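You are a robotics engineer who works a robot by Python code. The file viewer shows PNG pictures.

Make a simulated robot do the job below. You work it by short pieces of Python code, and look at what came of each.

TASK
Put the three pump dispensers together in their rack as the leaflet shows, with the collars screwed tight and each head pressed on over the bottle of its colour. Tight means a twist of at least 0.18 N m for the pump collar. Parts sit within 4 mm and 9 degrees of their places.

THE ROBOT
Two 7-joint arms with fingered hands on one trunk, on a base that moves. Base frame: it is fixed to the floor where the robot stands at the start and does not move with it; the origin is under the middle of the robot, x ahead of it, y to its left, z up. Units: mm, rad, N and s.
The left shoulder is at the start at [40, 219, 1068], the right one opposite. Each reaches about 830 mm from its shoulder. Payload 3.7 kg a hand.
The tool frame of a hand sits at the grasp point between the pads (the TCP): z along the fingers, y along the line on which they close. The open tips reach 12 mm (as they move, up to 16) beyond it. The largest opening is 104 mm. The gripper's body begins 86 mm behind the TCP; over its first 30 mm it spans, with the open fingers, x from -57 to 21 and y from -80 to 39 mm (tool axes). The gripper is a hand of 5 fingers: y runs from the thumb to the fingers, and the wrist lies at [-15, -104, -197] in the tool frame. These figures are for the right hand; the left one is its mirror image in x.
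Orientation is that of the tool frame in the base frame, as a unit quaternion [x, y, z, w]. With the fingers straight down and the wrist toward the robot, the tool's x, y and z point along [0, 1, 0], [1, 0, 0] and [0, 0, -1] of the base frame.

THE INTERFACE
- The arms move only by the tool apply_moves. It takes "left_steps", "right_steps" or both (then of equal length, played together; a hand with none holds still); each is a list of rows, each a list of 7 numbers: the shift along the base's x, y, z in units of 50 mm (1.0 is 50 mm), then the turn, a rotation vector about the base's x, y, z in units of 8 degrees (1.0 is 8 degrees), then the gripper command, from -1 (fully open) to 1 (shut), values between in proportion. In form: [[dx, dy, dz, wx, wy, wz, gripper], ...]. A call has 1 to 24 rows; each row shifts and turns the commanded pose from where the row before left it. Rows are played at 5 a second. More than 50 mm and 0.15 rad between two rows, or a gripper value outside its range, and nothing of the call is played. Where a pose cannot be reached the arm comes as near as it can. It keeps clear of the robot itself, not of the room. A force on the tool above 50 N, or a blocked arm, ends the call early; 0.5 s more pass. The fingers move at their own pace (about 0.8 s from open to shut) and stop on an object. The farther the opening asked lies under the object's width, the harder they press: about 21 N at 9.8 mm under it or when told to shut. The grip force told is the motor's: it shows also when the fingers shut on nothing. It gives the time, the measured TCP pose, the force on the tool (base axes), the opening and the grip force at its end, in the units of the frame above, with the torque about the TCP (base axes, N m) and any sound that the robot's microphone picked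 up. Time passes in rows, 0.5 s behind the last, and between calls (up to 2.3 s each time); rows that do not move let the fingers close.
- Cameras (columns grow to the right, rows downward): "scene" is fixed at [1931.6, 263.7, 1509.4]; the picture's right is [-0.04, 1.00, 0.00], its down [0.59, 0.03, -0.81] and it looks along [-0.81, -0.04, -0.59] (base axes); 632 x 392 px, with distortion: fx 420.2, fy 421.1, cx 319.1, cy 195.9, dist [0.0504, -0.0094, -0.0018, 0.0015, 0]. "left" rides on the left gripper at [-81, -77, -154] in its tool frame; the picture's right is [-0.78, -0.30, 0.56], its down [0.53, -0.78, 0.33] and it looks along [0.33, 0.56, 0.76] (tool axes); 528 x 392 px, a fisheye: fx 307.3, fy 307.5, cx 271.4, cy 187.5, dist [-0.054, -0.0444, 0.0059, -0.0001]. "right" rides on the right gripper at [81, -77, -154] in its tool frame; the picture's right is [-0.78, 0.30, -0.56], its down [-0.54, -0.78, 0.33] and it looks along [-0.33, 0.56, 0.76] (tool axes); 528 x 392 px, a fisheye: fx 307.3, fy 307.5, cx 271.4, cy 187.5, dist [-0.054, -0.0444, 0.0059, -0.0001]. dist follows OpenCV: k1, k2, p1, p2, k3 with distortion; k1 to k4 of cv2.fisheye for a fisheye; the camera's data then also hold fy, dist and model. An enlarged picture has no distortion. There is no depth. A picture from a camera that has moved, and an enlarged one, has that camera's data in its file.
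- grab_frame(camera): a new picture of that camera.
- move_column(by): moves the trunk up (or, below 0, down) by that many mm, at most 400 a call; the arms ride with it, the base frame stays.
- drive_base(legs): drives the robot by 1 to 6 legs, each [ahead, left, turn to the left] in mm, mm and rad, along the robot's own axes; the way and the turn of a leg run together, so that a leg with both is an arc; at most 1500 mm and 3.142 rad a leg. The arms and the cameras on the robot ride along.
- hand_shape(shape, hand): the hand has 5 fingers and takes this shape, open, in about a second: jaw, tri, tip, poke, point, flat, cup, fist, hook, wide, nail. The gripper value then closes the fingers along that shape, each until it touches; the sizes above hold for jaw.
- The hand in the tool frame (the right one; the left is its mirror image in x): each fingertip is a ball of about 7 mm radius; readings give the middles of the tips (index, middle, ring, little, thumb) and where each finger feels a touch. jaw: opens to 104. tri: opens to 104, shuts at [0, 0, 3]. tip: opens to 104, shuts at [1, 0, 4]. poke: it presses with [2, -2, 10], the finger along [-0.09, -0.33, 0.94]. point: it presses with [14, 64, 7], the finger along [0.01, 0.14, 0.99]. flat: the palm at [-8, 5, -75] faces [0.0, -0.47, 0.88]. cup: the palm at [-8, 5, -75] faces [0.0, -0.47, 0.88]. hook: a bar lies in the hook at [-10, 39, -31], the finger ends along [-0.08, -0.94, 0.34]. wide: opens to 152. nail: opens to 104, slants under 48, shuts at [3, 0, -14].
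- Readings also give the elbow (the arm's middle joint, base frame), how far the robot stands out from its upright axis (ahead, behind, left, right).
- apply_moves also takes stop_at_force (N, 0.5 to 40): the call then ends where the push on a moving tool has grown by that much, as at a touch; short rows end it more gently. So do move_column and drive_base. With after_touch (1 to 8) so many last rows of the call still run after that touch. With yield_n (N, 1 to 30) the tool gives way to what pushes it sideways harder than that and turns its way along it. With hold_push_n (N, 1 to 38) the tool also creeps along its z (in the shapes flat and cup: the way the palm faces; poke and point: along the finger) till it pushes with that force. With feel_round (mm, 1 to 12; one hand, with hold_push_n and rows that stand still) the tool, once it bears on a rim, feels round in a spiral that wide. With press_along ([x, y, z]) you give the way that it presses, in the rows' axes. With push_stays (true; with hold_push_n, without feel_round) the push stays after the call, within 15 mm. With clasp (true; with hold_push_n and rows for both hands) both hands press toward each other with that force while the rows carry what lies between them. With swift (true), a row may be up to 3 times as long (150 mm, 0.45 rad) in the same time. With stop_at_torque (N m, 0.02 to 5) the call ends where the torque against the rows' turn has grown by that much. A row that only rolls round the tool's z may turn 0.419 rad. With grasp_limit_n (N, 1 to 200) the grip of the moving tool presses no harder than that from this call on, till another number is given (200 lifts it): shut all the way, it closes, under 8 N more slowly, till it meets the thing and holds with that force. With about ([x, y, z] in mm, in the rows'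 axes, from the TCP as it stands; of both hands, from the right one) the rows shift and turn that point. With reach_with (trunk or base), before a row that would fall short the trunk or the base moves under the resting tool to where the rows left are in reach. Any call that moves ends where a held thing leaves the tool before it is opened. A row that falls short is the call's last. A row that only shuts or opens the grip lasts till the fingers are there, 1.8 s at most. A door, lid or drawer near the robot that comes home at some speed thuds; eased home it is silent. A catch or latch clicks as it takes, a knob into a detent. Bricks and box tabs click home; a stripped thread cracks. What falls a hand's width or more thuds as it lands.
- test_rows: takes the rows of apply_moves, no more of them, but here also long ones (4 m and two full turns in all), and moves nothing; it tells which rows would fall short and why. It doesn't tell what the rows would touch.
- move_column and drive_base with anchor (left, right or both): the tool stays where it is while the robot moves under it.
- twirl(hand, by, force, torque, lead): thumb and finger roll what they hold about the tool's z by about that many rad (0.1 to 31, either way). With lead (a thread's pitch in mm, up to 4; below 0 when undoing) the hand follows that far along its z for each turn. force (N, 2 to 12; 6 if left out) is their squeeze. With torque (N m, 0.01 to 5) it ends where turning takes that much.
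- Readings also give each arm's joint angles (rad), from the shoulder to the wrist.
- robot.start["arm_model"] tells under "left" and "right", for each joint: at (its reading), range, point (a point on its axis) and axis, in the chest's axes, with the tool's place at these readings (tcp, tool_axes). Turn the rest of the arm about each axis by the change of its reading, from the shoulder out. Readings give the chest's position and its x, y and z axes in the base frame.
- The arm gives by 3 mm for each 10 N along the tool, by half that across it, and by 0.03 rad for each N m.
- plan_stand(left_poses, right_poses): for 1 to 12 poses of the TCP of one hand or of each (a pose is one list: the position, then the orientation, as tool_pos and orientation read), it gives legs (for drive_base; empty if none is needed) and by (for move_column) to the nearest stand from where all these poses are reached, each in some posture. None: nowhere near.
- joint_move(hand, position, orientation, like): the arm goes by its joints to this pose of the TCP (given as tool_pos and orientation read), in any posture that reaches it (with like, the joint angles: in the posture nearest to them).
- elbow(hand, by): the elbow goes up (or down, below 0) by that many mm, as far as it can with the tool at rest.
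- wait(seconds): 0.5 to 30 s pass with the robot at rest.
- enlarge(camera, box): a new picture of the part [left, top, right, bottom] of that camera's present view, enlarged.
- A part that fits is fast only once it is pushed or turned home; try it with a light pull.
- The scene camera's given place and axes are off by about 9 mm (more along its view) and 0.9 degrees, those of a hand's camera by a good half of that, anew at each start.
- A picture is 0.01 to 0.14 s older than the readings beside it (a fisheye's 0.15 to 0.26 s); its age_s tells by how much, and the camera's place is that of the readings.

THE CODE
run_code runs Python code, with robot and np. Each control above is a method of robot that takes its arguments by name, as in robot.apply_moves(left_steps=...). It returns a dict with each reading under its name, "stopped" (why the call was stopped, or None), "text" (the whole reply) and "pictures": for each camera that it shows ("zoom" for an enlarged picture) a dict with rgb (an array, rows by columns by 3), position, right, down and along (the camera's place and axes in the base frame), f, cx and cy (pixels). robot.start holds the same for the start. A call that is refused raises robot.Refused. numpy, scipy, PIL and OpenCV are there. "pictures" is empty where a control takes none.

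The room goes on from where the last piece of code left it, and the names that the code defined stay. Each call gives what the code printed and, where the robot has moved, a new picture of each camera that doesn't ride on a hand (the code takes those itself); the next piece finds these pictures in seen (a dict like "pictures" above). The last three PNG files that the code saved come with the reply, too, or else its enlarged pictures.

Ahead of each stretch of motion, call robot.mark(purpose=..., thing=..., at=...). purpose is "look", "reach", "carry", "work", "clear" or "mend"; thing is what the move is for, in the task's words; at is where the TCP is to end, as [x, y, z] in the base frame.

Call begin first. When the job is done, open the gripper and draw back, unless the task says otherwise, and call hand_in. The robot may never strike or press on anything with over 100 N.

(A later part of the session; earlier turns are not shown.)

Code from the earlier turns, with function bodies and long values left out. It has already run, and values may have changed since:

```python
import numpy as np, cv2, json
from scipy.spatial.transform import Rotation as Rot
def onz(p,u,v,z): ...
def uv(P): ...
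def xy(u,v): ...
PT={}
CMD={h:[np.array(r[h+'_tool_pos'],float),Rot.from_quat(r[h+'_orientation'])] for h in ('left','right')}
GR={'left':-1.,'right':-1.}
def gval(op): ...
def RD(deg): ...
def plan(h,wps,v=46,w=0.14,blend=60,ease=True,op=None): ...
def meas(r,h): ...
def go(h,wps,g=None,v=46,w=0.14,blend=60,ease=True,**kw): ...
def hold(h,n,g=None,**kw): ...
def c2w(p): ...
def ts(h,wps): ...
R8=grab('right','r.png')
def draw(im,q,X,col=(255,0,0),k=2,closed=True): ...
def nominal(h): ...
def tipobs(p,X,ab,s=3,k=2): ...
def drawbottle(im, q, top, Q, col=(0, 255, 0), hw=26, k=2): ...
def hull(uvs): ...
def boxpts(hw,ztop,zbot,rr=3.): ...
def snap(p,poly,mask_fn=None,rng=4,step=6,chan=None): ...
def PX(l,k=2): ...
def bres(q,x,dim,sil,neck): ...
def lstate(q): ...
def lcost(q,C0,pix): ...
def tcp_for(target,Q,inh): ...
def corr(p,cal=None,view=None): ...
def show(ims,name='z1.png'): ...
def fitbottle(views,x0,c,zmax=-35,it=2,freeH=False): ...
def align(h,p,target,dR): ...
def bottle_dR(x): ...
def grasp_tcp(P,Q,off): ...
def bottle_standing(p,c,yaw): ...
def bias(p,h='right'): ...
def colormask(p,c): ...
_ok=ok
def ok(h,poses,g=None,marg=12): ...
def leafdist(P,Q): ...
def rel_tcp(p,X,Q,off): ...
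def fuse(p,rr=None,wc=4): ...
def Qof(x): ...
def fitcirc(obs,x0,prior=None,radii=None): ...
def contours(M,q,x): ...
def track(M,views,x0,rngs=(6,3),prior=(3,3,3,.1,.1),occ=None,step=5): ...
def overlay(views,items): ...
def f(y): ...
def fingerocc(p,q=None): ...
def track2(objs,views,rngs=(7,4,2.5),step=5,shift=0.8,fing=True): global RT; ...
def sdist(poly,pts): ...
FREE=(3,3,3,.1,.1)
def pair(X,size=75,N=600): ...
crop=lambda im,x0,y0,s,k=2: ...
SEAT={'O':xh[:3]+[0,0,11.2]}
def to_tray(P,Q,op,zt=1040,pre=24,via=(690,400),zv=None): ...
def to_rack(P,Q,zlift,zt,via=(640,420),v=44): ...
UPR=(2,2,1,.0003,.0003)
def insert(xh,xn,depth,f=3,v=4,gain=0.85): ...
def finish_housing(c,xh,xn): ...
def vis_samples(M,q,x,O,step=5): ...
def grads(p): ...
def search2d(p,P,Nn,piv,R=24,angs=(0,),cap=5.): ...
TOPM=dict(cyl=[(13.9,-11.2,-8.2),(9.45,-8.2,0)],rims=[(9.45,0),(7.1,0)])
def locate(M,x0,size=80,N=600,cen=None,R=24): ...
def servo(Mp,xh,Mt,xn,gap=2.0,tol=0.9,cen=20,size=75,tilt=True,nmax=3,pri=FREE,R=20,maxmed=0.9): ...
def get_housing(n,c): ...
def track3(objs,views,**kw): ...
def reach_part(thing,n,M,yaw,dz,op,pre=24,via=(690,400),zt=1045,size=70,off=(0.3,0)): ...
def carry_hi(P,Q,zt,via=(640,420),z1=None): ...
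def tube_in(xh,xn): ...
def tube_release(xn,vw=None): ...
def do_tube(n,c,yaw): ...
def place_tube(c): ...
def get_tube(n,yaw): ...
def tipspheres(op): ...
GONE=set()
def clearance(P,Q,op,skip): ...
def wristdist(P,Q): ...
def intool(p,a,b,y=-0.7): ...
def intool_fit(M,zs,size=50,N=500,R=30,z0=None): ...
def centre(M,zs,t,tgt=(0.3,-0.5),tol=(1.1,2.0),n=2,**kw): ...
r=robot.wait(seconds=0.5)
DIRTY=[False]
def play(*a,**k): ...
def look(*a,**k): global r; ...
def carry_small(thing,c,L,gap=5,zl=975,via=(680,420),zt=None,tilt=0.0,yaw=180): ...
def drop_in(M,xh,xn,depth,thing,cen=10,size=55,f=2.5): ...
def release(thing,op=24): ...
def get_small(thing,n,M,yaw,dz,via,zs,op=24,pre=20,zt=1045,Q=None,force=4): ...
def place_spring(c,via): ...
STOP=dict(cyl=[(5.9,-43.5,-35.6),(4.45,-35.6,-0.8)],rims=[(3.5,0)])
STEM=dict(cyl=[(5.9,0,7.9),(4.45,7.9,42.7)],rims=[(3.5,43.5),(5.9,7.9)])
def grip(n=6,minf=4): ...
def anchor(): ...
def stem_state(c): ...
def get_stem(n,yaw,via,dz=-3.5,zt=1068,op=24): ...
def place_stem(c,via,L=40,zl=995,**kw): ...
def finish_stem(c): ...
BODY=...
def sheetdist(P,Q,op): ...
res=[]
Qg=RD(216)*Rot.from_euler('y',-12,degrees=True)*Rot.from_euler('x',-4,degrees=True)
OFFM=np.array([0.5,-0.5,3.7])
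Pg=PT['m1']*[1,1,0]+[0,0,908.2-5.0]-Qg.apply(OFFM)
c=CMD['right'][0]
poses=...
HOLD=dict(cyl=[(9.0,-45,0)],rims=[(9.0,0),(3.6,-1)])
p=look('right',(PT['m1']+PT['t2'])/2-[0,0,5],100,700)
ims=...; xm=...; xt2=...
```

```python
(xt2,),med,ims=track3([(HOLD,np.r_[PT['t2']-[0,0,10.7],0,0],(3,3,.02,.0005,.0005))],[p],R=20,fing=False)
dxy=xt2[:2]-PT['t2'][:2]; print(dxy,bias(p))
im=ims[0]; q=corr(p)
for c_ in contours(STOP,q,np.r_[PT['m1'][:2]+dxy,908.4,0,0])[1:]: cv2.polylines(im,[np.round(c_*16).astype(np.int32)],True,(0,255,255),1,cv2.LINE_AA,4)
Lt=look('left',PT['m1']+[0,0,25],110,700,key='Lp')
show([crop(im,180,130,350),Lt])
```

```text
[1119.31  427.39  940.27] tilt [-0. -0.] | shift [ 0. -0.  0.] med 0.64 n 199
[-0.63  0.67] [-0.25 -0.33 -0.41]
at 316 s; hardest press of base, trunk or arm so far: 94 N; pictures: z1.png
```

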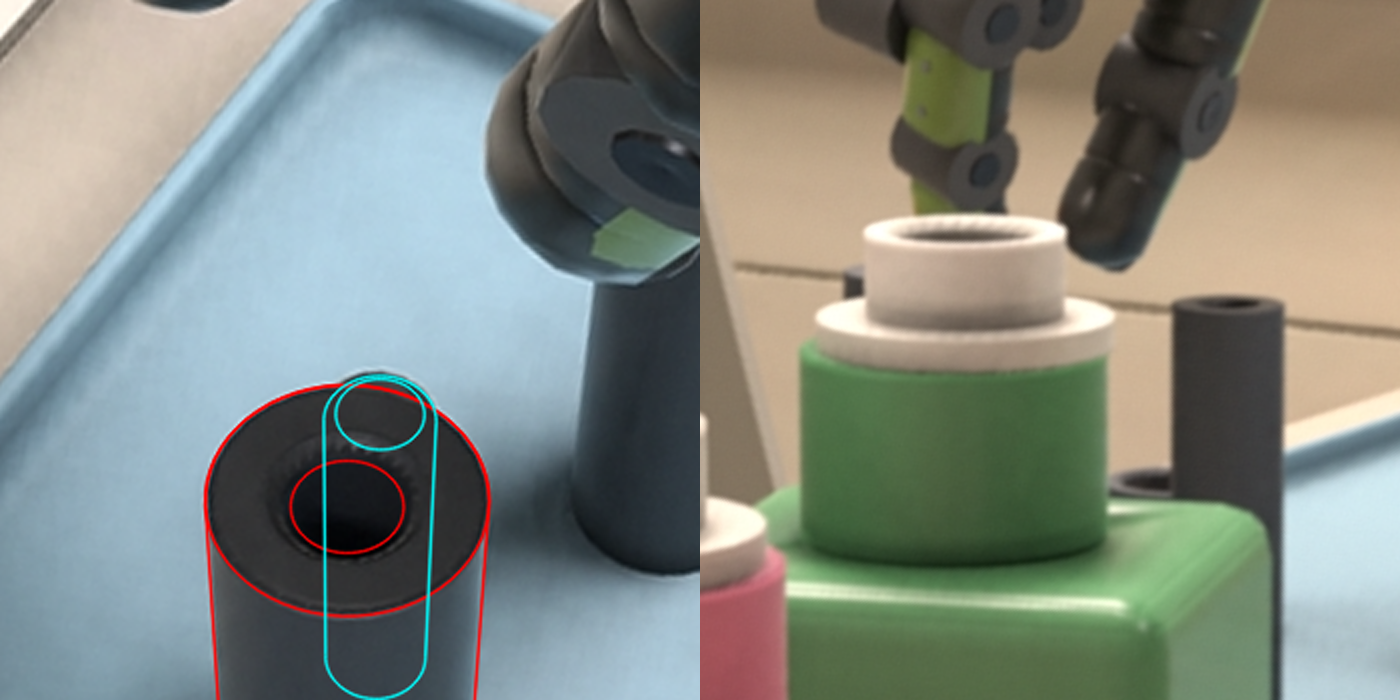

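```python
Pg2=Pg+np.r_[dxy+bias(p)[:2],0]
go('right',[(Pg2+[0,0,40],None),(Pg2,None)],v=5,blend=2,ease=False,stop_at_force=3)
assert not r['stopped']
p=look('right',PT['t2']-[0,0,20],70,600)
(xt2,),med,ims=track3([(HOLD,np.r_[PT['t2']-[0,0,10.7],0,0],(3,3,.02,.0005,.0005))],[p],R=24,fing=False)
tp,tq=p['tool']; Xs=np.r_[PT['m1'][:2]+xt2[:2]-PT['t2'][:2],903.2]; t=tq.inv().apply(Xs-tp); print('in tool',t,'want',OFFM); show([cv2.resize(ims[0],(450,450))])
```

```text
[10 rows] t=318.5 pos=[1087.9  438.4  906.6] err=[-2.24  0.58 -0.35] rot_err=[-5. -4.  1.] F=[1.4, 0.2, 0.2] M=[0.0, 0.0, 0.01] gap=17.4 grip=0.1 elbow=[1419.  294. 1125.]
  [1119.34  428.09  940.27] tilt [ 0. -0.] | shift [ 0. -0.  0.] med 0.49 n 214
in tool [-0.04 -1.31  3.35] want [ 0.5 -0.5  3.7]
at 319 s; hardest press of base, trunk or arm so far: 94 N; pictures: scene, z1.png
```

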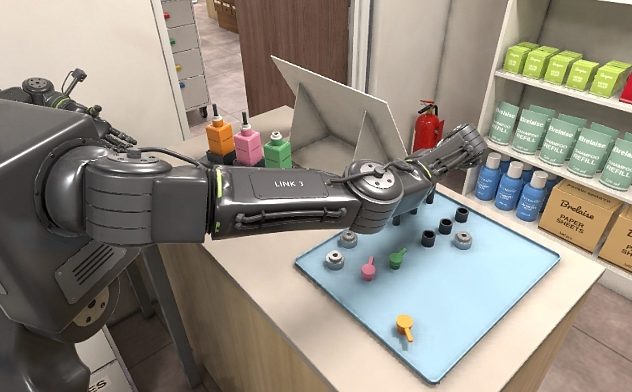

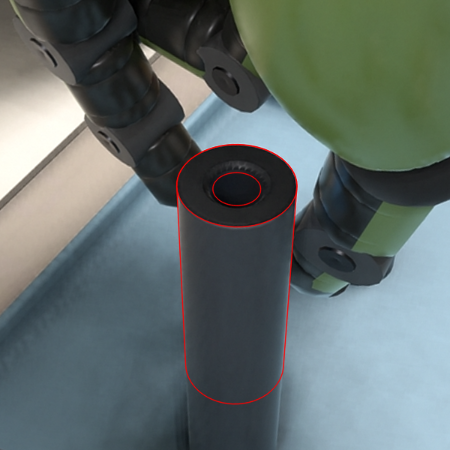

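```python
grip(4,2.5); GONE.add('m1')
Qp=Rot.from_euler('z',180-216,degrees=True)*Qg
c=CMD['right'][0]; foot=Qg.inv().apply(np.r_[Xs[:2],908.2-43.5]-tp); print('foot in tool',foot)
Pp=SEAT['G']+[0,0,6]-Qp.apply(foot)
poses=plan('right',[(c+[0,0,92],None),(np.r_[xy(735,200),1015],None),(np.r_[xy(760,410),1050],Rot.from_euler('z',-18,degrees=True)*Qg),(Pp+[0,0,8],Qp),(Pp,None)],v=40,blend=[12,25,90,6])
print(len(poses),[round(sheetdist(P,Q,12)) for P,Q in poses],[round(leafdist(P,Q)) for P,Q in poses])
assert min(sheetdist(P,Q,12) for P,Q in poses)>15
_ok('right',poses)
robot.mark(purpose='carry',thing='pump stem',at=(Pp-[0,0,17]).tolist())
play('right',poses)
vw=pair(SEAT['G']+[0,0,20],75)
(xh,xn),med,ims=track3([(STEM,np.r_[SEAT['G']+[0,0,5],0,0],FREE),(TOPM,np.r_[SEAT['G'],0,0],UPR)],vw,R=36,angs=np.radians(np.arange(-10,10.1,1.4))); print('  off',xh[:3]-xn[:3]); show(ims)
```

```text
grip 4.3 gap 1.0 tips [1.4, 9.1, 5.0] [0.1, -10.8, 3.1] touch [[1.3, 3.5, 3.1], None, None, None, [0.7, -4.3, 3.5]]
foot in tool [ 7.98 -3.94 40.91]
20 [26, 23, 20, 44, 64, 76, 94, 116, 137, 142, 130, 119, 113, 108, 102, 97, 92, 87, 84, 83] [-4, -4, -4, 21, 38, 47, 64, 89, 112, 121, 116, 106, 101, 96, 91, 85, 79, 74, 70, 68]
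[20 rows] t=325.0 pos=[1000.2   87.7 1056.6] err=[ 2.05 -1.52  1.73] rot_err=[-9.  2.  7.] F=[-0.4, 0.2, 0.1] M=[-0.01, 0.0, 0.02] gap=0.7 grip=3.8 elbow=[1330.  243. 1143.]
  [ 999.07   88.47 1014.72] tilt [-0.   1.2] | [ 999.4    90.9  1006.94] tilt [-0.  0.] | shift [ 1.09 -0.19 -0.22] med 0.62 n 591
  off [-0.32 -2.43  7.78]
at 326 s; hardest press of base, trunk or arm so far: 94 N; pictures: scene, z1.png
```

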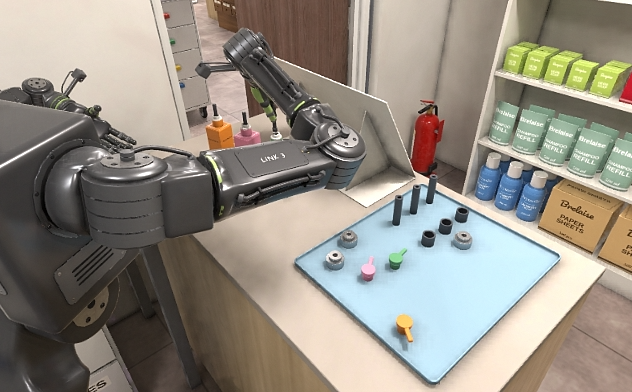

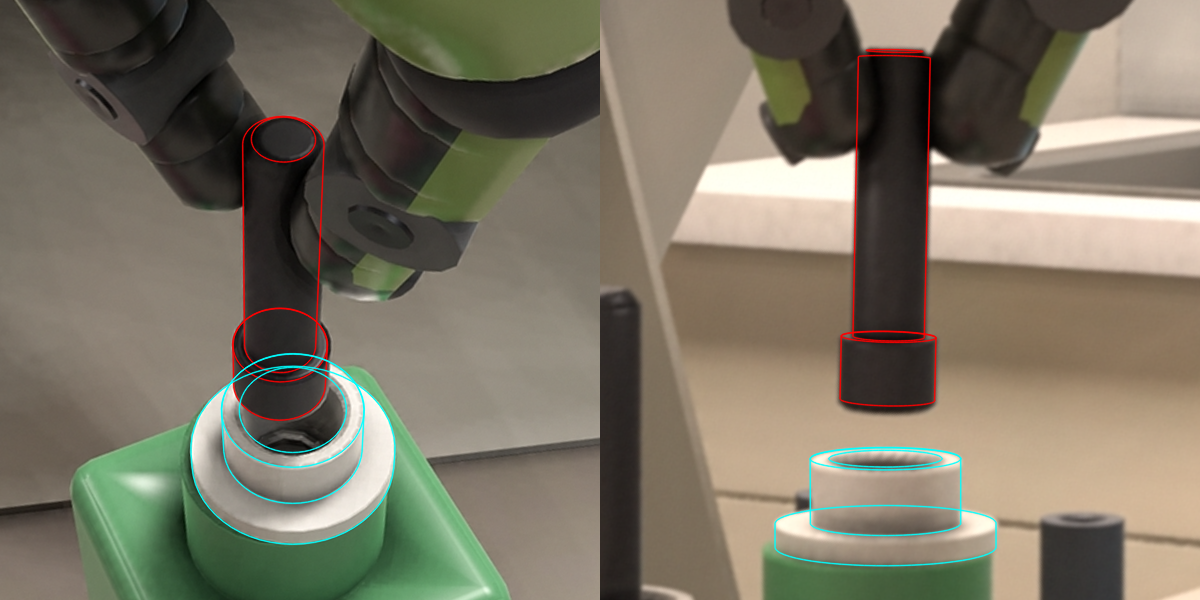

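```python
STEM=dict(cyl=[(5.9,0.5,8.6),(4.45,8.6,43.4)],rims=[(3.5,44.2),(5.9,8.6)])
xh[2]-=0.8
xn,im2,v1=drop_in(STEM,xh,xn,11.5,'pump stem',cen=20,size=75); SEAT['G']=xn[:3].copy()
release('pump stem'); im3=stem_state('G'); show([cv2.resize(im2[0],(500,500))]+im3)
```

```text
[ 999.12   92.03 1007.66] tilt [-0.3  0.2] | [ 999.     89.28 1007.15] tilt [-0.  0.] | shift [ 1.18  0.18 -0.44] med 0.63 n 555
  offset [0.12 2.74 0.51]
  [ 998.74   89.19 1008.41] tilt [-0.4  0.1] | [ 999.01   89.   1007.18] tilt [-0.  0.] | shift [ 0.73 -0.01 -0.7 ] med 0.59 n 574
  offset [-0.27  0.19  1.23]
[5 rows] t=329.8 pos=[ 996.8   88.5 1038.7] err=[-0.93 -0.2   1.08] rot_err=[-4.  5. -2.] F=[-0.1, 0.4, 0.1] M=[-0.02, 0.02, -0.01] gap=0.7 grip=4.5 elbow=[1332.  244. 1141.]
  depth 11.5
  [ 997.17   89.22 1039.72] tilt [ 0.1 -0. ] | [ 997.66   89.77 1007.23] tilt [-0.  0.] | shift [-0.19  0.1   0.36] med 0.73 n 532
  stem top [-0.49 -0.55 32.48] [ 0.1 -0. ]
at 332 s; hardest press of base, trunk or arm so far: 94 N; pictures: scene, z1.png
```

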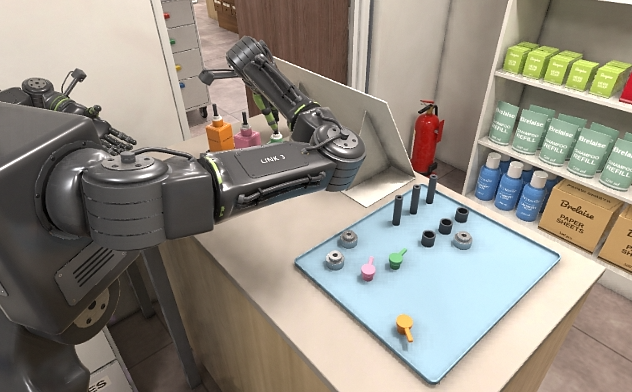

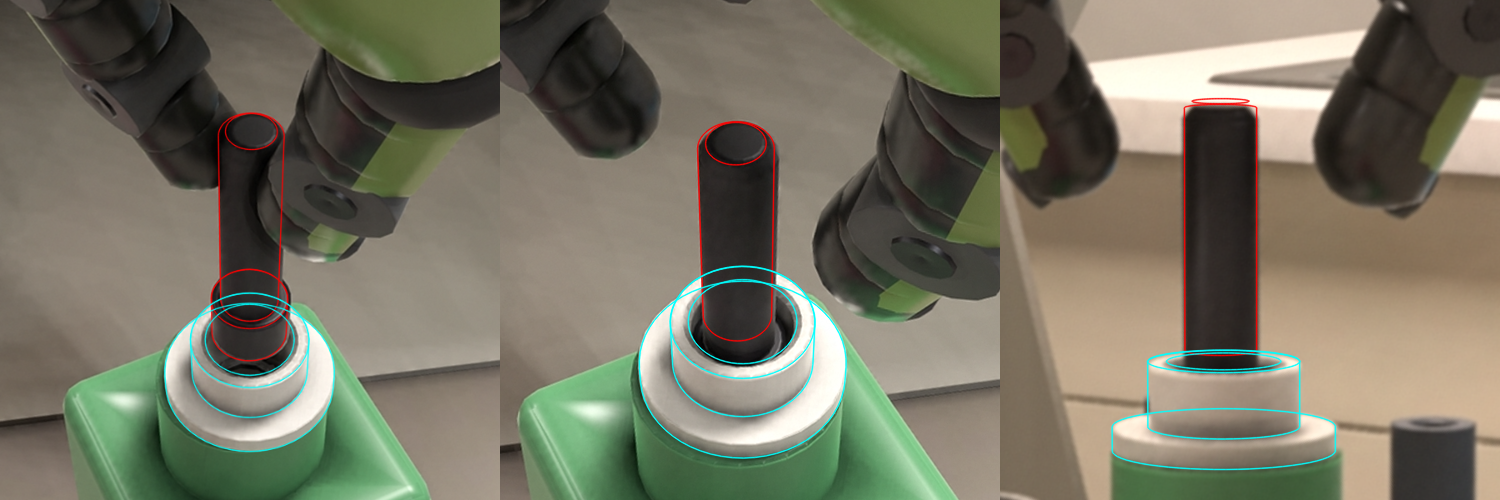

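```python
COLTOP=dict(cyl=[(19.9,-25,-10.3),(13.8,-10.3,0)],rims=[(13.8,0),(5.6,0),(19.9,-10.3)])
Pg,Qg,med,im,xs=reach_part('collar','cA',COLTOP,165,1.7,40,pre=18,via=(560,420),size=80,off=(0.5,-0.5),zt=1068)
Lt=look('left',PT['cA']-[0,0,2],80,600,key='Lp'); show([im,Lt]); print(Pg)
```

```text
leaflet clearance 68
[11 rows] t=335.7 pos=[1233.   275.5  907.9] err=[-1.48  1.35 -2.33] rot_err=[-5.  4.  4.] F=[0.0, -0.2, -0.3] M=[-0.01, 0.02, 0.0] gap=38.5 grip=0.0 elbow=[1610.  315. 1201.]
  [1234.85  272.9   890.53] tilt [-0. -0.] | shift [-0.  0.  0.] med 0.74 n 215
  moved by [ 0.01 -0.64] bias [ 0.44 -0.4   0.47]
[1234.93  273.11  892.23]
at 336 s; hardest press of base, trunk or arm so far: 94 N; pictures: scene, z1.png
```

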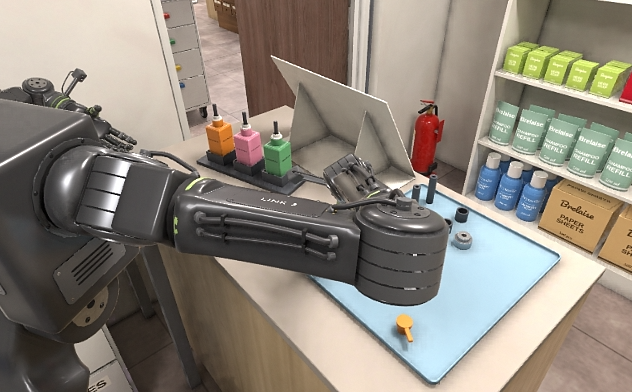

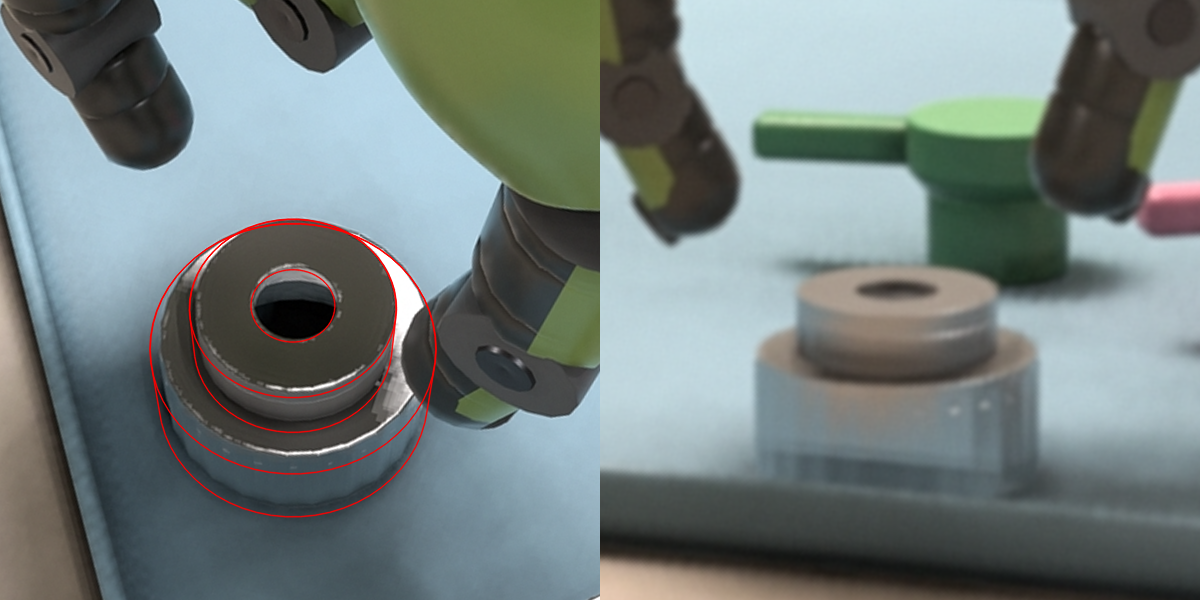

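```python
COLTOP=dict(cyl=[(18.85,-24,-8.5),(13.4,-8.5,0)],rims=[(13.4,0),(5.5,0),(18.85,-8.5)])
COL=dict(cyl=[(18.85,0,15.5),(13.4,15.5,24)],rims=[(13.4,24),(5.5,24),(18.85,15.5)])
(x_,),med,ims=track3([(COLTOP,np.r_[PT['cA'][:2],889.8,0,0],(3,3,.02,.0005,.0005))],[look('right',PT['cA'],80)],R=24)
ZC=889.8
Pg=grasp_tcp(np.r_[x_[:2],892.8],Qg,[0.7,-0.5,0])+[0.4,-0.4,0]
go('right',[(Pg,Qg)],v=10,g=[gval(40),gval(36)],quiet=True)
t,med,im2,p=intool_fit(COLTOP,ZC,size=70)
t,im3=centre(COLTOP,ZC,t,n=1,tol=(1.5,2.0),size=70,tgt=(0.7,-0.5))
grip(6,4); GONE.add('cA')
Lt=look('left',PT['cA']-[0,0,2],70,600,key='Lp'); Rt_=look('right',PT['cA']-[0,0,5],70,600); show([Rt_,Lt])
```

```text
[1234.8   273.83  889.8 ] tilt [-0.  0.] | shift [ 0. -0.  0.] med 0.67 n 369
  in tool [-0.11  0.64  2.58] med 0.45
   grip 5.8 gap 19.4 tips [0.2, 16.0, 3.6] [-0.1, -19.9, 3.1] touch [[0.7, 11.7, 4.6], None, None, None, [0.0, -13.7, 2.8]]
at 339 s; hardest press of base, trunk or arm so far: 94 N; pictures: scene, z1.png
```

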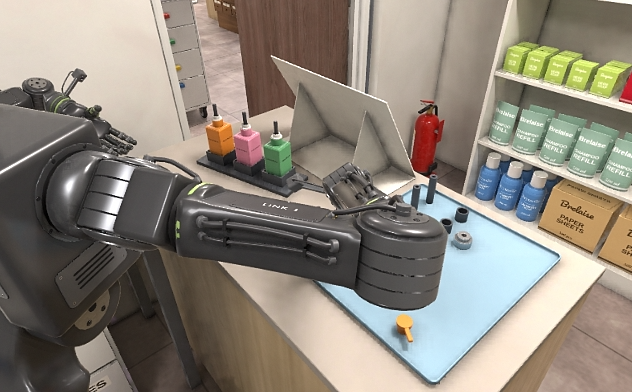

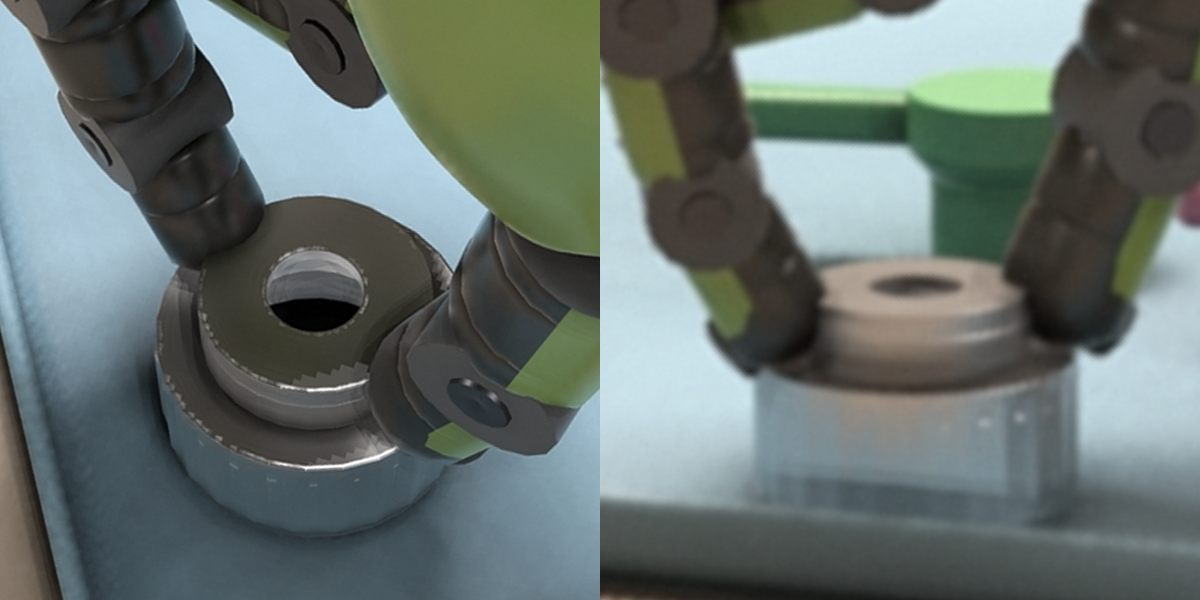

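```python
def carry_collar(c,via,zl=960):
    Qp=RD(180); Pp=grasp_tcp(SEAT[c]+[0,0,36],Qp,[0.3,-1.8,26.5]); zt=Pp[2]+9
    robot.mark(purpose='carry',thing='collar',at=(Pp-[0,0,50]).tolist())
    p=CMD['right'][0]; Qm=Rot.from_rotvec((Qp*CMD['right'][1].inv()).as_rotvec()*0.45)*CMD['right'][1]
    wps=[(np.r_[p[:2],zl],None),(np.r_[xy(*via),zt-5],Qm),(np.r_[Pp[:2],zt],Qp),(Pp,None)]
    play('right',ok('right',plan('right',wps,v=42,blend=[25,70,8])))
    vw=pair(SEAT[c]+[0,0,27],90)
    (xh,xn),med,ims=track3([(COL,np.r_[SEAT[c]+[0,0,36],0,0],FREE),(TOPM,np.r_[SEAT[c],0,0],UPR)],vw,R=26); print('  off',xh[:3]-xn[:3])
    return xh,xn,med,ims
print(anchor())
xh,xn,med,ims=carry_collar('O',(540,430)); show(ims)
```

```text
[0.14 0.04 0.14]
leaflet clearance 76
[17 rows] t=344.0 pos=[ 899.   -86.5 1070. ] err=[-1.69  0.03  0.4 ] rot_err=[-3. -3.  0.] F=[0.5, 1.0, -0.2] M=[0.0, -0.01, 0.01] gap=18.1 grip=5.8 elbow=[1231.   93. 1174.]
  [ 902.04  -87.2  1043.7 ] tilt [-0.7 -2.5] | [ 902.56  -86.36 1006.82] tilt [0. 0.] | shift [-1.02 -0.19  0.12] med 0.65 n 650
  off [-0.53 -0.85 36.88]
at 345 s; hardest press of base, trunk or arm so far: 94 N; pictures: scene, z1.png
```

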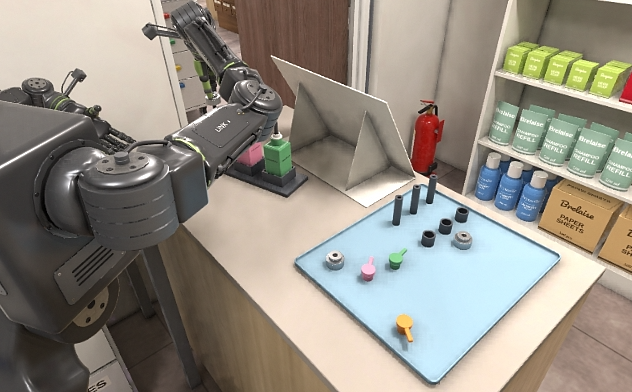

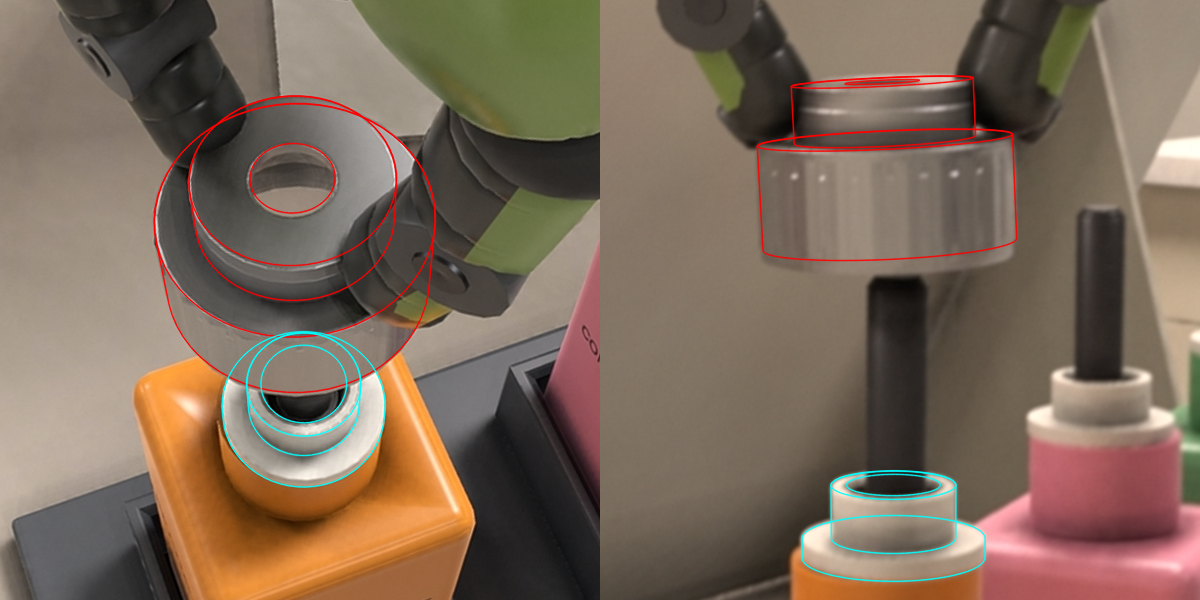

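```python
import inspect
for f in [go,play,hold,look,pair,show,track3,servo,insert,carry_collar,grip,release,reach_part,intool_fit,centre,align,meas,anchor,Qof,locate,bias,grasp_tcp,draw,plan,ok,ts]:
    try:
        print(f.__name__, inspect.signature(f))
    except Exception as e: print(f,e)
print(r['text'])
print(CMD['right'][0], CMD['right'][1].as_quat(), GR)
print(type(COL), len(COL))
print(xh,xn)
```

```text
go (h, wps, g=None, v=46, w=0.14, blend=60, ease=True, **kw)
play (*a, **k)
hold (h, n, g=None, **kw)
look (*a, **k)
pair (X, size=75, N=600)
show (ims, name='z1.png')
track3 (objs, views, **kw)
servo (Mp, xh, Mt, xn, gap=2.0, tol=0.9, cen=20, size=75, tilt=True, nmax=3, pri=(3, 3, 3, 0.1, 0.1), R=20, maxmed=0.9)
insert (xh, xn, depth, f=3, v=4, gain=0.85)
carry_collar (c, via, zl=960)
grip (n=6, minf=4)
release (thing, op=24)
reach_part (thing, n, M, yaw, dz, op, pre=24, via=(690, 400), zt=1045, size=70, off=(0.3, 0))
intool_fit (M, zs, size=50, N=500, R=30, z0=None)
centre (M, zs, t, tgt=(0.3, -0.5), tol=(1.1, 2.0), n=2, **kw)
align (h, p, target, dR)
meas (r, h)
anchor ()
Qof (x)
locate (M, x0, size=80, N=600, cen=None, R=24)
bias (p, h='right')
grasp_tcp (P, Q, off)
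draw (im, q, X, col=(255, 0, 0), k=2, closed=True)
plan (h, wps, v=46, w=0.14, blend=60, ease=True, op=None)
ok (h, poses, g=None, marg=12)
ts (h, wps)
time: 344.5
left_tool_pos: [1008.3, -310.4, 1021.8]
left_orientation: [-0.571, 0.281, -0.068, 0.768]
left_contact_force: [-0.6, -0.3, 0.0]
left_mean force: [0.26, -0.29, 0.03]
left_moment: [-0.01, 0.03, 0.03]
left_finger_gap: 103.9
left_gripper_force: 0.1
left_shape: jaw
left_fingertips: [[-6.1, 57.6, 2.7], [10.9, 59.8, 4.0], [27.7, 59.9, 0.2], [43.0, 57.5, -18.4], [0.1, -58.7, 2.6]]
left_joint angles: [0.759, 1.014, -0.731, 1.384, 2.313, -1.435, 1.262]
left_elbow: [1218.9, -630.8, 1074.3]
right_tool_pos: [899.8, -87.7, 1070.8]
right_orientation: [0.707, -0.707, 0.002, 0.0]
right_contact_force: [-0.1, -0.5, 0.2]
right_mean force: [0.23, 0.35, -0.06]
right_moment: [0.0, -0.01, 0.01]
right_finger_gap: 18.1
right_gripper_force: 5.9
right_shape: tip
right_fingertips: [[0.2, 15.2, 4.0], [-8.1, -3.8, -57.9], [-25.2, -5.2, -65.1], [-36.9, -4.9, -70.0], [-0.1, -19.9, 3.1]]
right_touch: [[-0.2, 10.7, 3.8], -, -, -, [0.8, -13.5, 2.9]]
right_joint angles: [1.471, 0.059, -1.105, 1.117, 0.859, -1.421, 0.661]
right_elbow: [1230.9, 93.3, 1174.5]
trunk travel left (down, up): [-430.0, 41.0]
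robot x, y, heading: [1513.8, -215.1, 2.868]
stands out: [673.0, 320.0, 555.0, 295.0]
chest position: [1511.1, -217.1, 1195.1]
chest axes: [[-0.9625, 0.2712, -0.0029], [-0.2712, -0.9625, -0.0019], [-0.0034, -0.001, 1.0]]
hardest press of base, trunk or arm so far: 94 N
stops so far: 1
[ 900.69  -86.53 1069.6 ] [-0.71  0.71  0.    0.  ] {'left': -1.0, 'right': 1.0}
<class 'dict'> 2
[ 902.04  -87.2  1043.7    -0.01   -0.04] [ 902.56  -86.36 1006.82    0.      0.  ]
at 345 s; hardest press of base, trunk or arm so far: 94 N; pictures: none, as the robot has not moved
```

```python
for nm in ['COL','COLTOP','TOPM','NECK','STEMIN']:
    M=globals()[nm]
    print(nm, {k:(v if not hasattr(v,'shape') else v.shape) for k,v in M.items()})
print(FREE,UPR)
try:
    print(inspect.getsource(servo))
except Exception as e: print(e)
ims=pair(np.array([902.5,-86.5,1030]),size=110,N=650)
print(type(ims), len(ims), [type(i) for i in ims])
```

```text
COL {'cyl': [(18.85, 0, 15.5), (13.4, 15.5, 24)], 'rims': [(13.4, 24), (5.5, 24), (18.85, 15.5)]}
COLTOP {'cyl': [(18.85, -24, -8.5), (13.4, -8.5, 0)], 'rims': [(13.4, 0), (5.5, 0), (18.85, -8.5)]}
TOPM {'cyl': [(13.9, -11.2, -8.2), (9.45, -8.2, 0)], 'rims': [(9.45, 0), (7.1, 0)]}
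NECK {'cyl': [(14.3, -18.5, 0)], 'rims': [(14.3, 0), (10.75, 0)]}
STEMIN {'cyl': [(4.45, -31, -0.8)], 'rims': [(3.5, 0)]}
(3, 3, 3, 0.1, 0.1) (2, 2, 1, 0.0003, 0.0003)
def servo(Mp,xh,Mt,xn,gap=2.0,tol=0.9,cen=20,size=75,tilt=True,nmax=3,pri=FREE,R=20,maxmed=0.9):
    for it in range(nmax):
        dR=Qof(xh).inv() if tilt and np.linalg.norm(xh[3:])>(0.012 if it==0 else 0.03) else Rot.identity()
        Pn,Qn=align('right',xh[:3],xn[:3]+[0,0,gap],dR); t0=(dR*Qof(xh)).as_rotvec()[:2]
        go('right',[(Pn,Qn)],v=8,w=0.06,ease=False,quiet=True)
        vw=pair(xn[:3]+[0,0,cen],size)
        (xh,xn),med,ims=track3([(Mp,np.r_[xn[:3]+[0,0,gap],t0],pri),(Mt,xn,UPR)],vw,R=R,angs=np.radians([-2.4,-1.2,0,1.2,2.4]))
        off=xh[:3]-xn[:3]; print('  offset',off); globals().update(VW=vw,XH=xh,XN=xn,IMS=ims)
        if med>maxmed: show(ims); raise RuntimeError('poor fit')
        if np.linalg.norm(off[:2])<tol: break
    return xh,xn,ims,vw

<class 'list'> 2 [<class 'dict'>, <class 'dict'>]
at 345 s; hardest press of base, trunk or arm so far: 94 N; pictures: 749_zoom.png, 751_zoom.png
```

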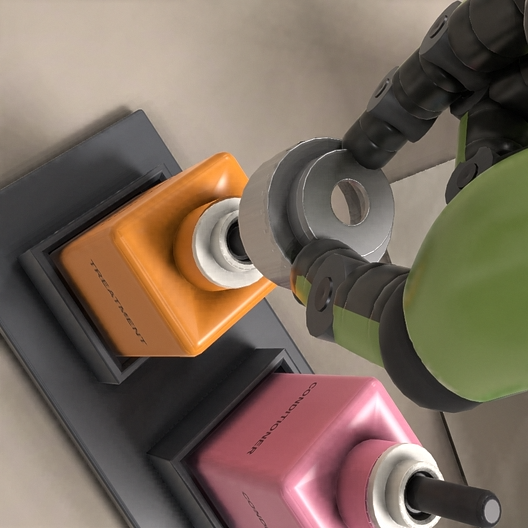

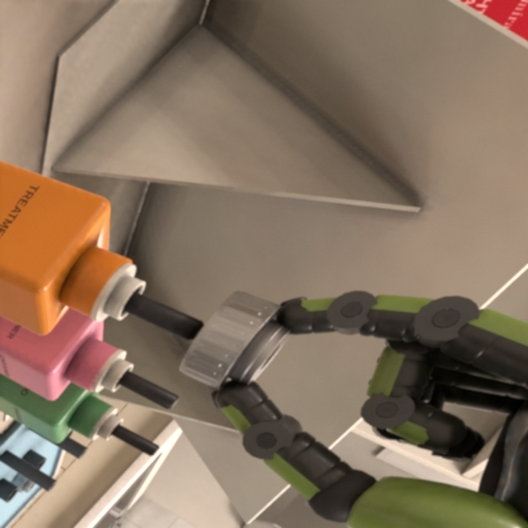

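```python
COL={'cyl':[(18.85,0,17.8),(13.4,17.8,26.3)],'rims':[(13.4,26.3),(5.5,26.3),(18.85,17.8)]}
COLTOP={'cyl':[(18.85,-26.3,-8.5),(13.4,-8.5,0)],'rims':[(13.4,0),(5.5,0),(18.85,-8.5)]}
vw=pair(SEAT['O']+[0,0,27],90)
(xh,xn),med,ims=track3([(COL,np.r_[902,-87.2,1041.4,-0.01,-0.04],FREE),(TOPM,np.r_[SEAT['O'],0,0],UPR)],vw,R=26); print('  off',xh[:3]-xn[:3],xh,xn,med)
show(ims)
```

```text
  [ 901.56  -86.33 1041.65] tilt [ 0.3 -1.2] | [ 902.58  -85.98 1006.74] tilt [0. 0.] | shift [-0.62 -0.24  1.49] med 0.55 n 727
  off [-1.02 -0.35 34.91] [ 901.56  -86.33 1041.65    0.01   -0.02] [ 902.58  -85.98 1006.74    0.      0.  ] 0.5538754104233191
at 345 s; hardest press of base, trunk or arm so far: 94 N; pictures: z1.png
```

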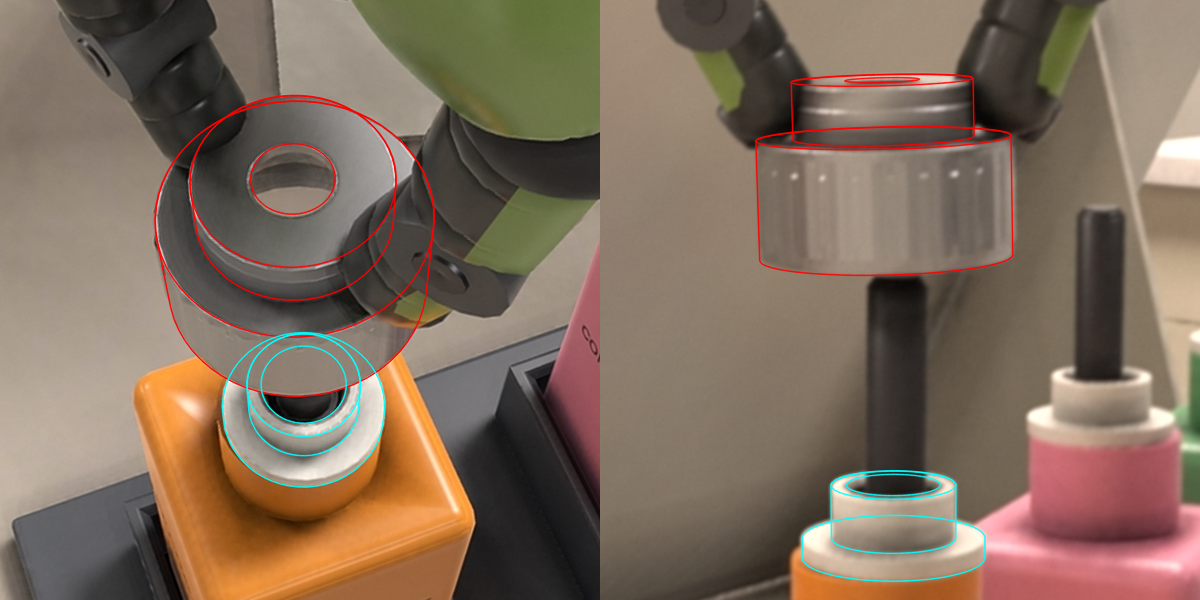

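```python
robot.mark(purpose='carry',thing='pump collar',at=[902,-86.5,1018])
xh[3:]=[0.0,-0.028]
dR=Qof(xh).inv()
Pn,Qn=align('right',xh[:3],np.r_[xn[:2],1034],dR)
go('right',[(Pn,Qn),(Pn-[0,0,17],None)],v=6,w=0.06,blend=3,ease=False,stop_at_force=2.5)
vw=pair(SEAT['O']+[0,0,15],80)
(xh,xn),med,ims=track3([(COL,np.r_[xn[:2],1017,0,0],FREE),(TOPM,np.r_[SEAT['O'],0,0],UPR)],vw,R=26); print('  off',xh[:3]-xn[:3],xh,xn,med)
show(ims)
```

```text
[5 rows] t=345.9 pos=[ 901.8  -86.6 1044.5] err=[-0.69 -0.42 -0.47] rot_err=[ 0. -3.  0.] F=[-0.4, 0.9, -0.5] M=[-0.02, 0.02, 0.0] gap=18.1 grip=5.6 elbow=[1237.  103. 1151.]
  [ 903.53  -84.64 1015.37] tilt [0.4 0.3] | [ 902.57  -86.08 1006.8 ] tilt [-0.  0.] | shift [0.35 0.61 0.56] med 0.5 n 711
  off [0.96 1.44 8.56] [ 903.53  -84.64 1015.37    0.01    0.  ] [ 902.57  -86.08 1006.8    -0.      0.  ] 0.5014660371664292
at 346 s; hardest press of base, trunk or arm so far: 94 N; pictures: scene, z1.png
```

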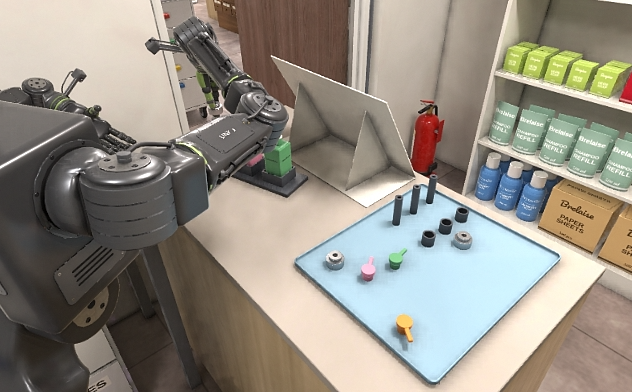

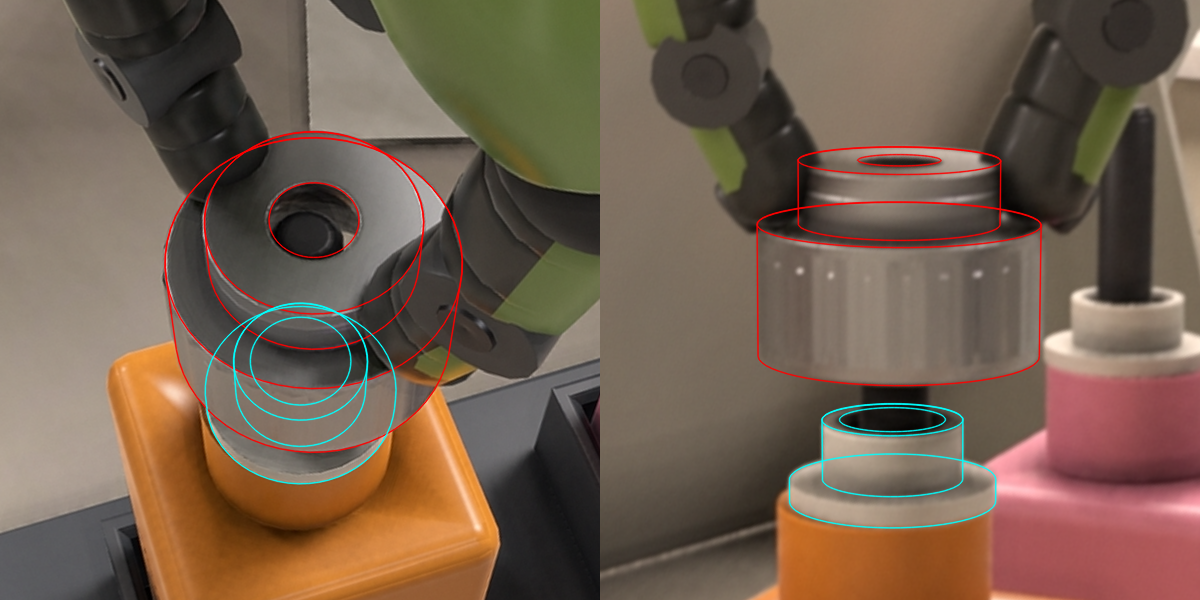

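```python
d=insert(xh,xn,24,f=2.5,v=4,gain=0.85)
vw=pair(SEAT['O']+[0,0,0],80)
zb=xn[2]-d
(xh,),med,ims=track3([(COL,np.r_[xn[:2],zb,0,0],FREE)],vw,R=26); print(xh,med)
show(ims)
```

```text
[9 rows] t=348.7 pos=[ 902.2  -87.5 1020.6] err=[ 0.52 -0.1   0.  ] rot_err=[ 0. -3.  0.] F=[-0.5, 0.2, 1.2] M=[-0.03, 0.04, -0.03] gap=18.0 grip=5.8 elbow=[1242.  102. 1138.]
    ["stopped in row 9 (right hand): the force on the tool changed by as much as was asked; the commanded pose now lies on the row's line, as far along as the tool got"]
  depth 15.8
  [902.73 -86.93 991.5 ] tilt [-0.5  0.5] | shift [-0.  0.  0.] med 0.83 n 432
[902.73 -86.93 991.5   -0.01   0.01] 0.8342510550539808
at 349 s; hardest press of base, trunk or arm so far: 94 N; pictures: scene, z1.png
```

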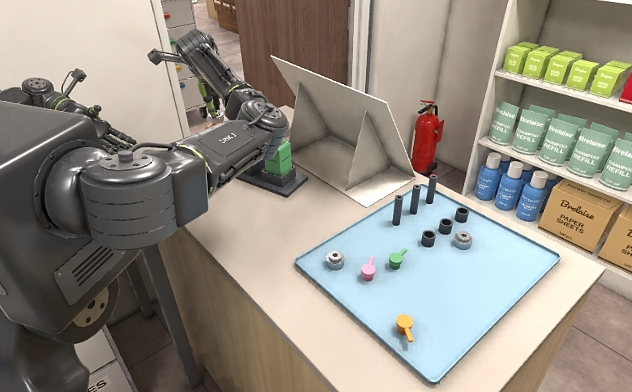

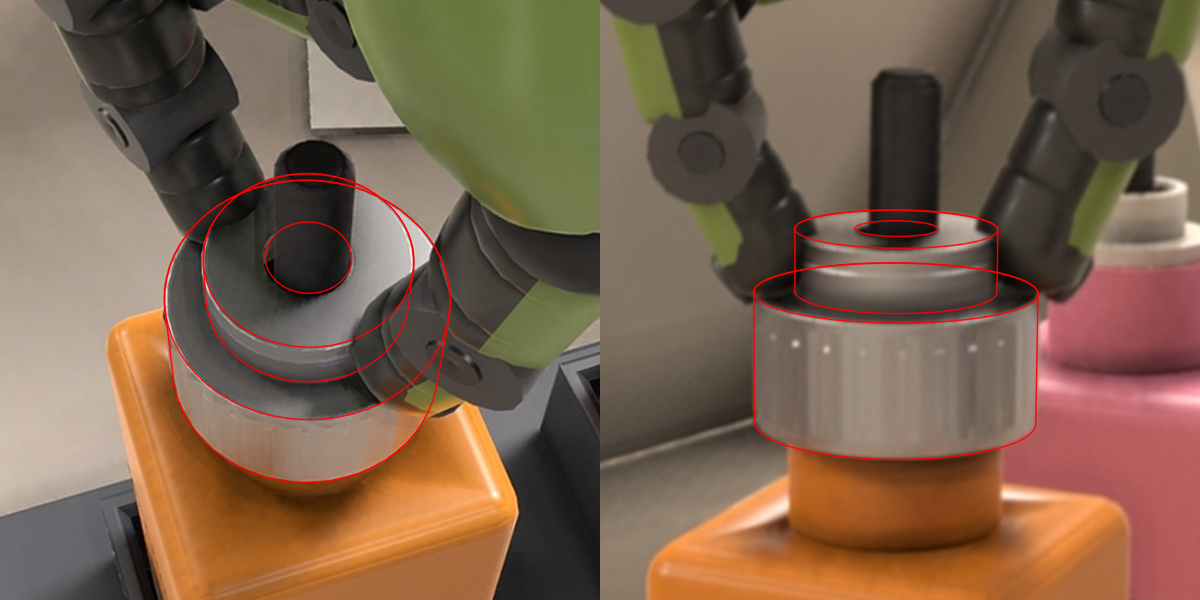

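```python
W0=look('left',np.array([930,-40,930.]),260,600,key='Lp')
robot.mark(purpose='work',thing='pump collar',at=(CMD['right'][0]-[0,0,8]).tolist())
def brief(r):
    print('t',r['time'],'pos',r['right_tool_pos'],'q',r['right_orientation'],'F',r['right_contact_force'],'M',r['right_moment'],'gap',r['right_finger_gap'],'grip',r['right_gripper_force'],'stopped',r['stopped'])
    print('   tips',r['right_fingertips'][0],r['right_fingertips'][4],'touch',r.get('right_touch'))
    print('   ',[l for l in r['text'].split('\n') if not l.startswith(('time','left_','right_','trunk travel','robot x','stands out','chest','hardest press of base, trunk or arm so far: 94','stops so far'))])
r=robot.twirl(hand='right',by=6.28,force=6,torque=0.24,lead=3); DIRTY[0]=True
brief(r)
CMD['right']=list(meas(r,'right'))
vw=pair(SEAT['O']+[0,0,0],80)
(xh,),med,ims=track3([(COL,np.r_[xn[:2],989,0,0],FREE)],vw,R=26); print(xh,med)
show(ims)
```

```text
t 369.7 pos [901.1, -88.5, 1017.6] q [-0.707, 0.707, 0.009, -0.008] F [0.0, -0.2, 0.3] M [0.03, -0.01, 0.02] gap 24.8 grip 0.0 stopped None
   tips [5.6, 19.1, 5.0] [-6.9, -23.0, 3.1] touch None
    ['fingers rolled: 6.231', 'strokes: 10']
  [901.36 -88.66 988.45] tilt [-0.9 -0.2] | shift [0. 0. 0.] med 0.79 n 505
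[901.36 -88.66 988.45  -0.01  -0.  ] 0.7874936960720837
at 370 s; hardest press of base, trunk or arm so far: 94 N; pictures: scene, z1.png
```

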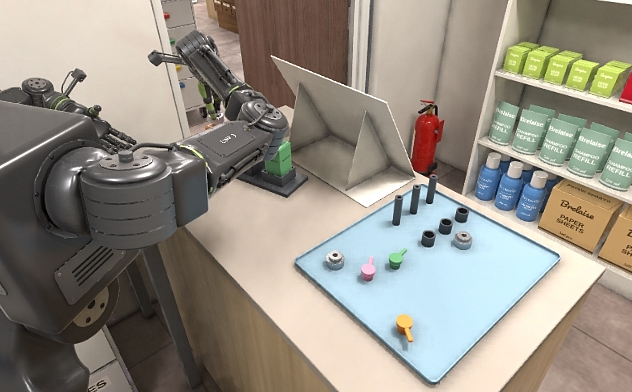

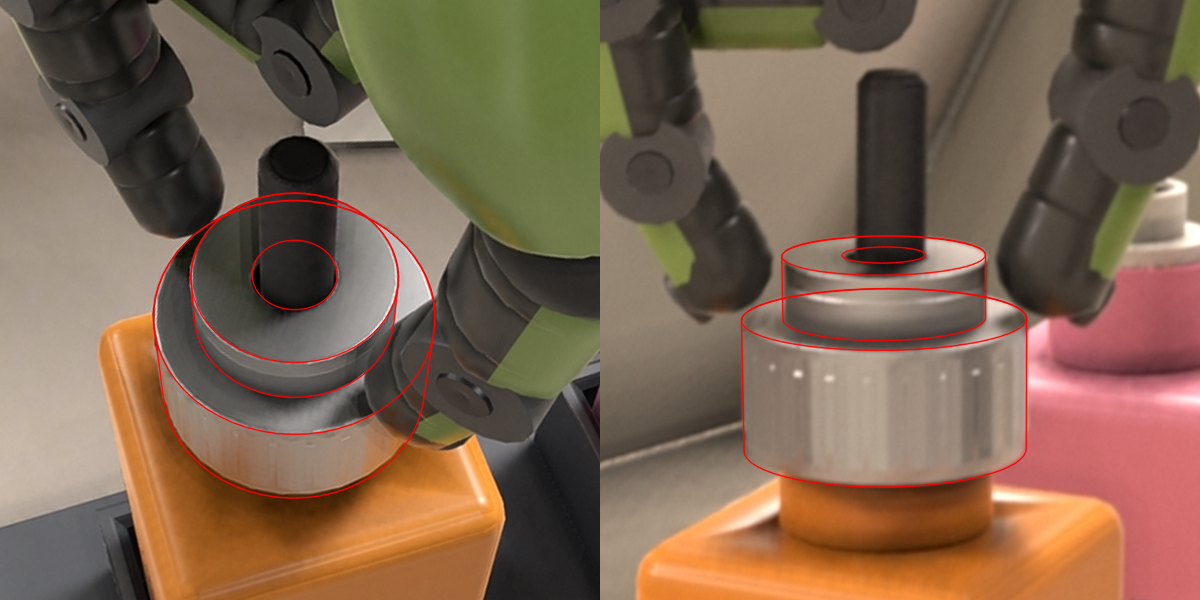

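```python
r=robot.twirl(hand='right',by=16,force=8,torque=0.25,lead=3); DIRTY[0]=True
brief(r)
CMD['right']=list(meas(r,'right'))
vw=pair(SEAT['O']+[0,0,0],80)
(xh,),med,ims=track3([(COL,np.r_[xh[:2],CMD['right'][0][2]-29.1,0,0],FREE)],vw,R=26); print(xh,med)
W1=look('left',np.array([930,-40,930.]),260,600,key='Lp')
show(ims); show([W0,W1],'z2.png')
```

```text
t 433.7 pos [899.3, -86.6, 1015.8] q [-0.617, 0.787, 0.004, -0.013] F [0.4, 0.9, 2.0] M [-0.02, -0.03, 0.0] gap 26.2 grip 0.0 stopped None
   tips [1.7, 18.7, 4.4] [-2.9, -19.2, 2.2] touch [[-0.7, 12.9, 5.1], None, None, None, [-0.4, -14.0, 4.4]]
    ['fingers rolled: 16.005', 'strokes: 24']
  [899.82 -87.2  984.84] tilt [-1.  -1.4] | shift [-0.  0.  0.] med 0.84 n 490
[899.82 -87.2  984.84  -0.02  -0.02] 0.8373190840771177
at 434 s; hardest press of base, trunk or arm so far: 94 N; pictures: scene, z1.png, z2.png
```

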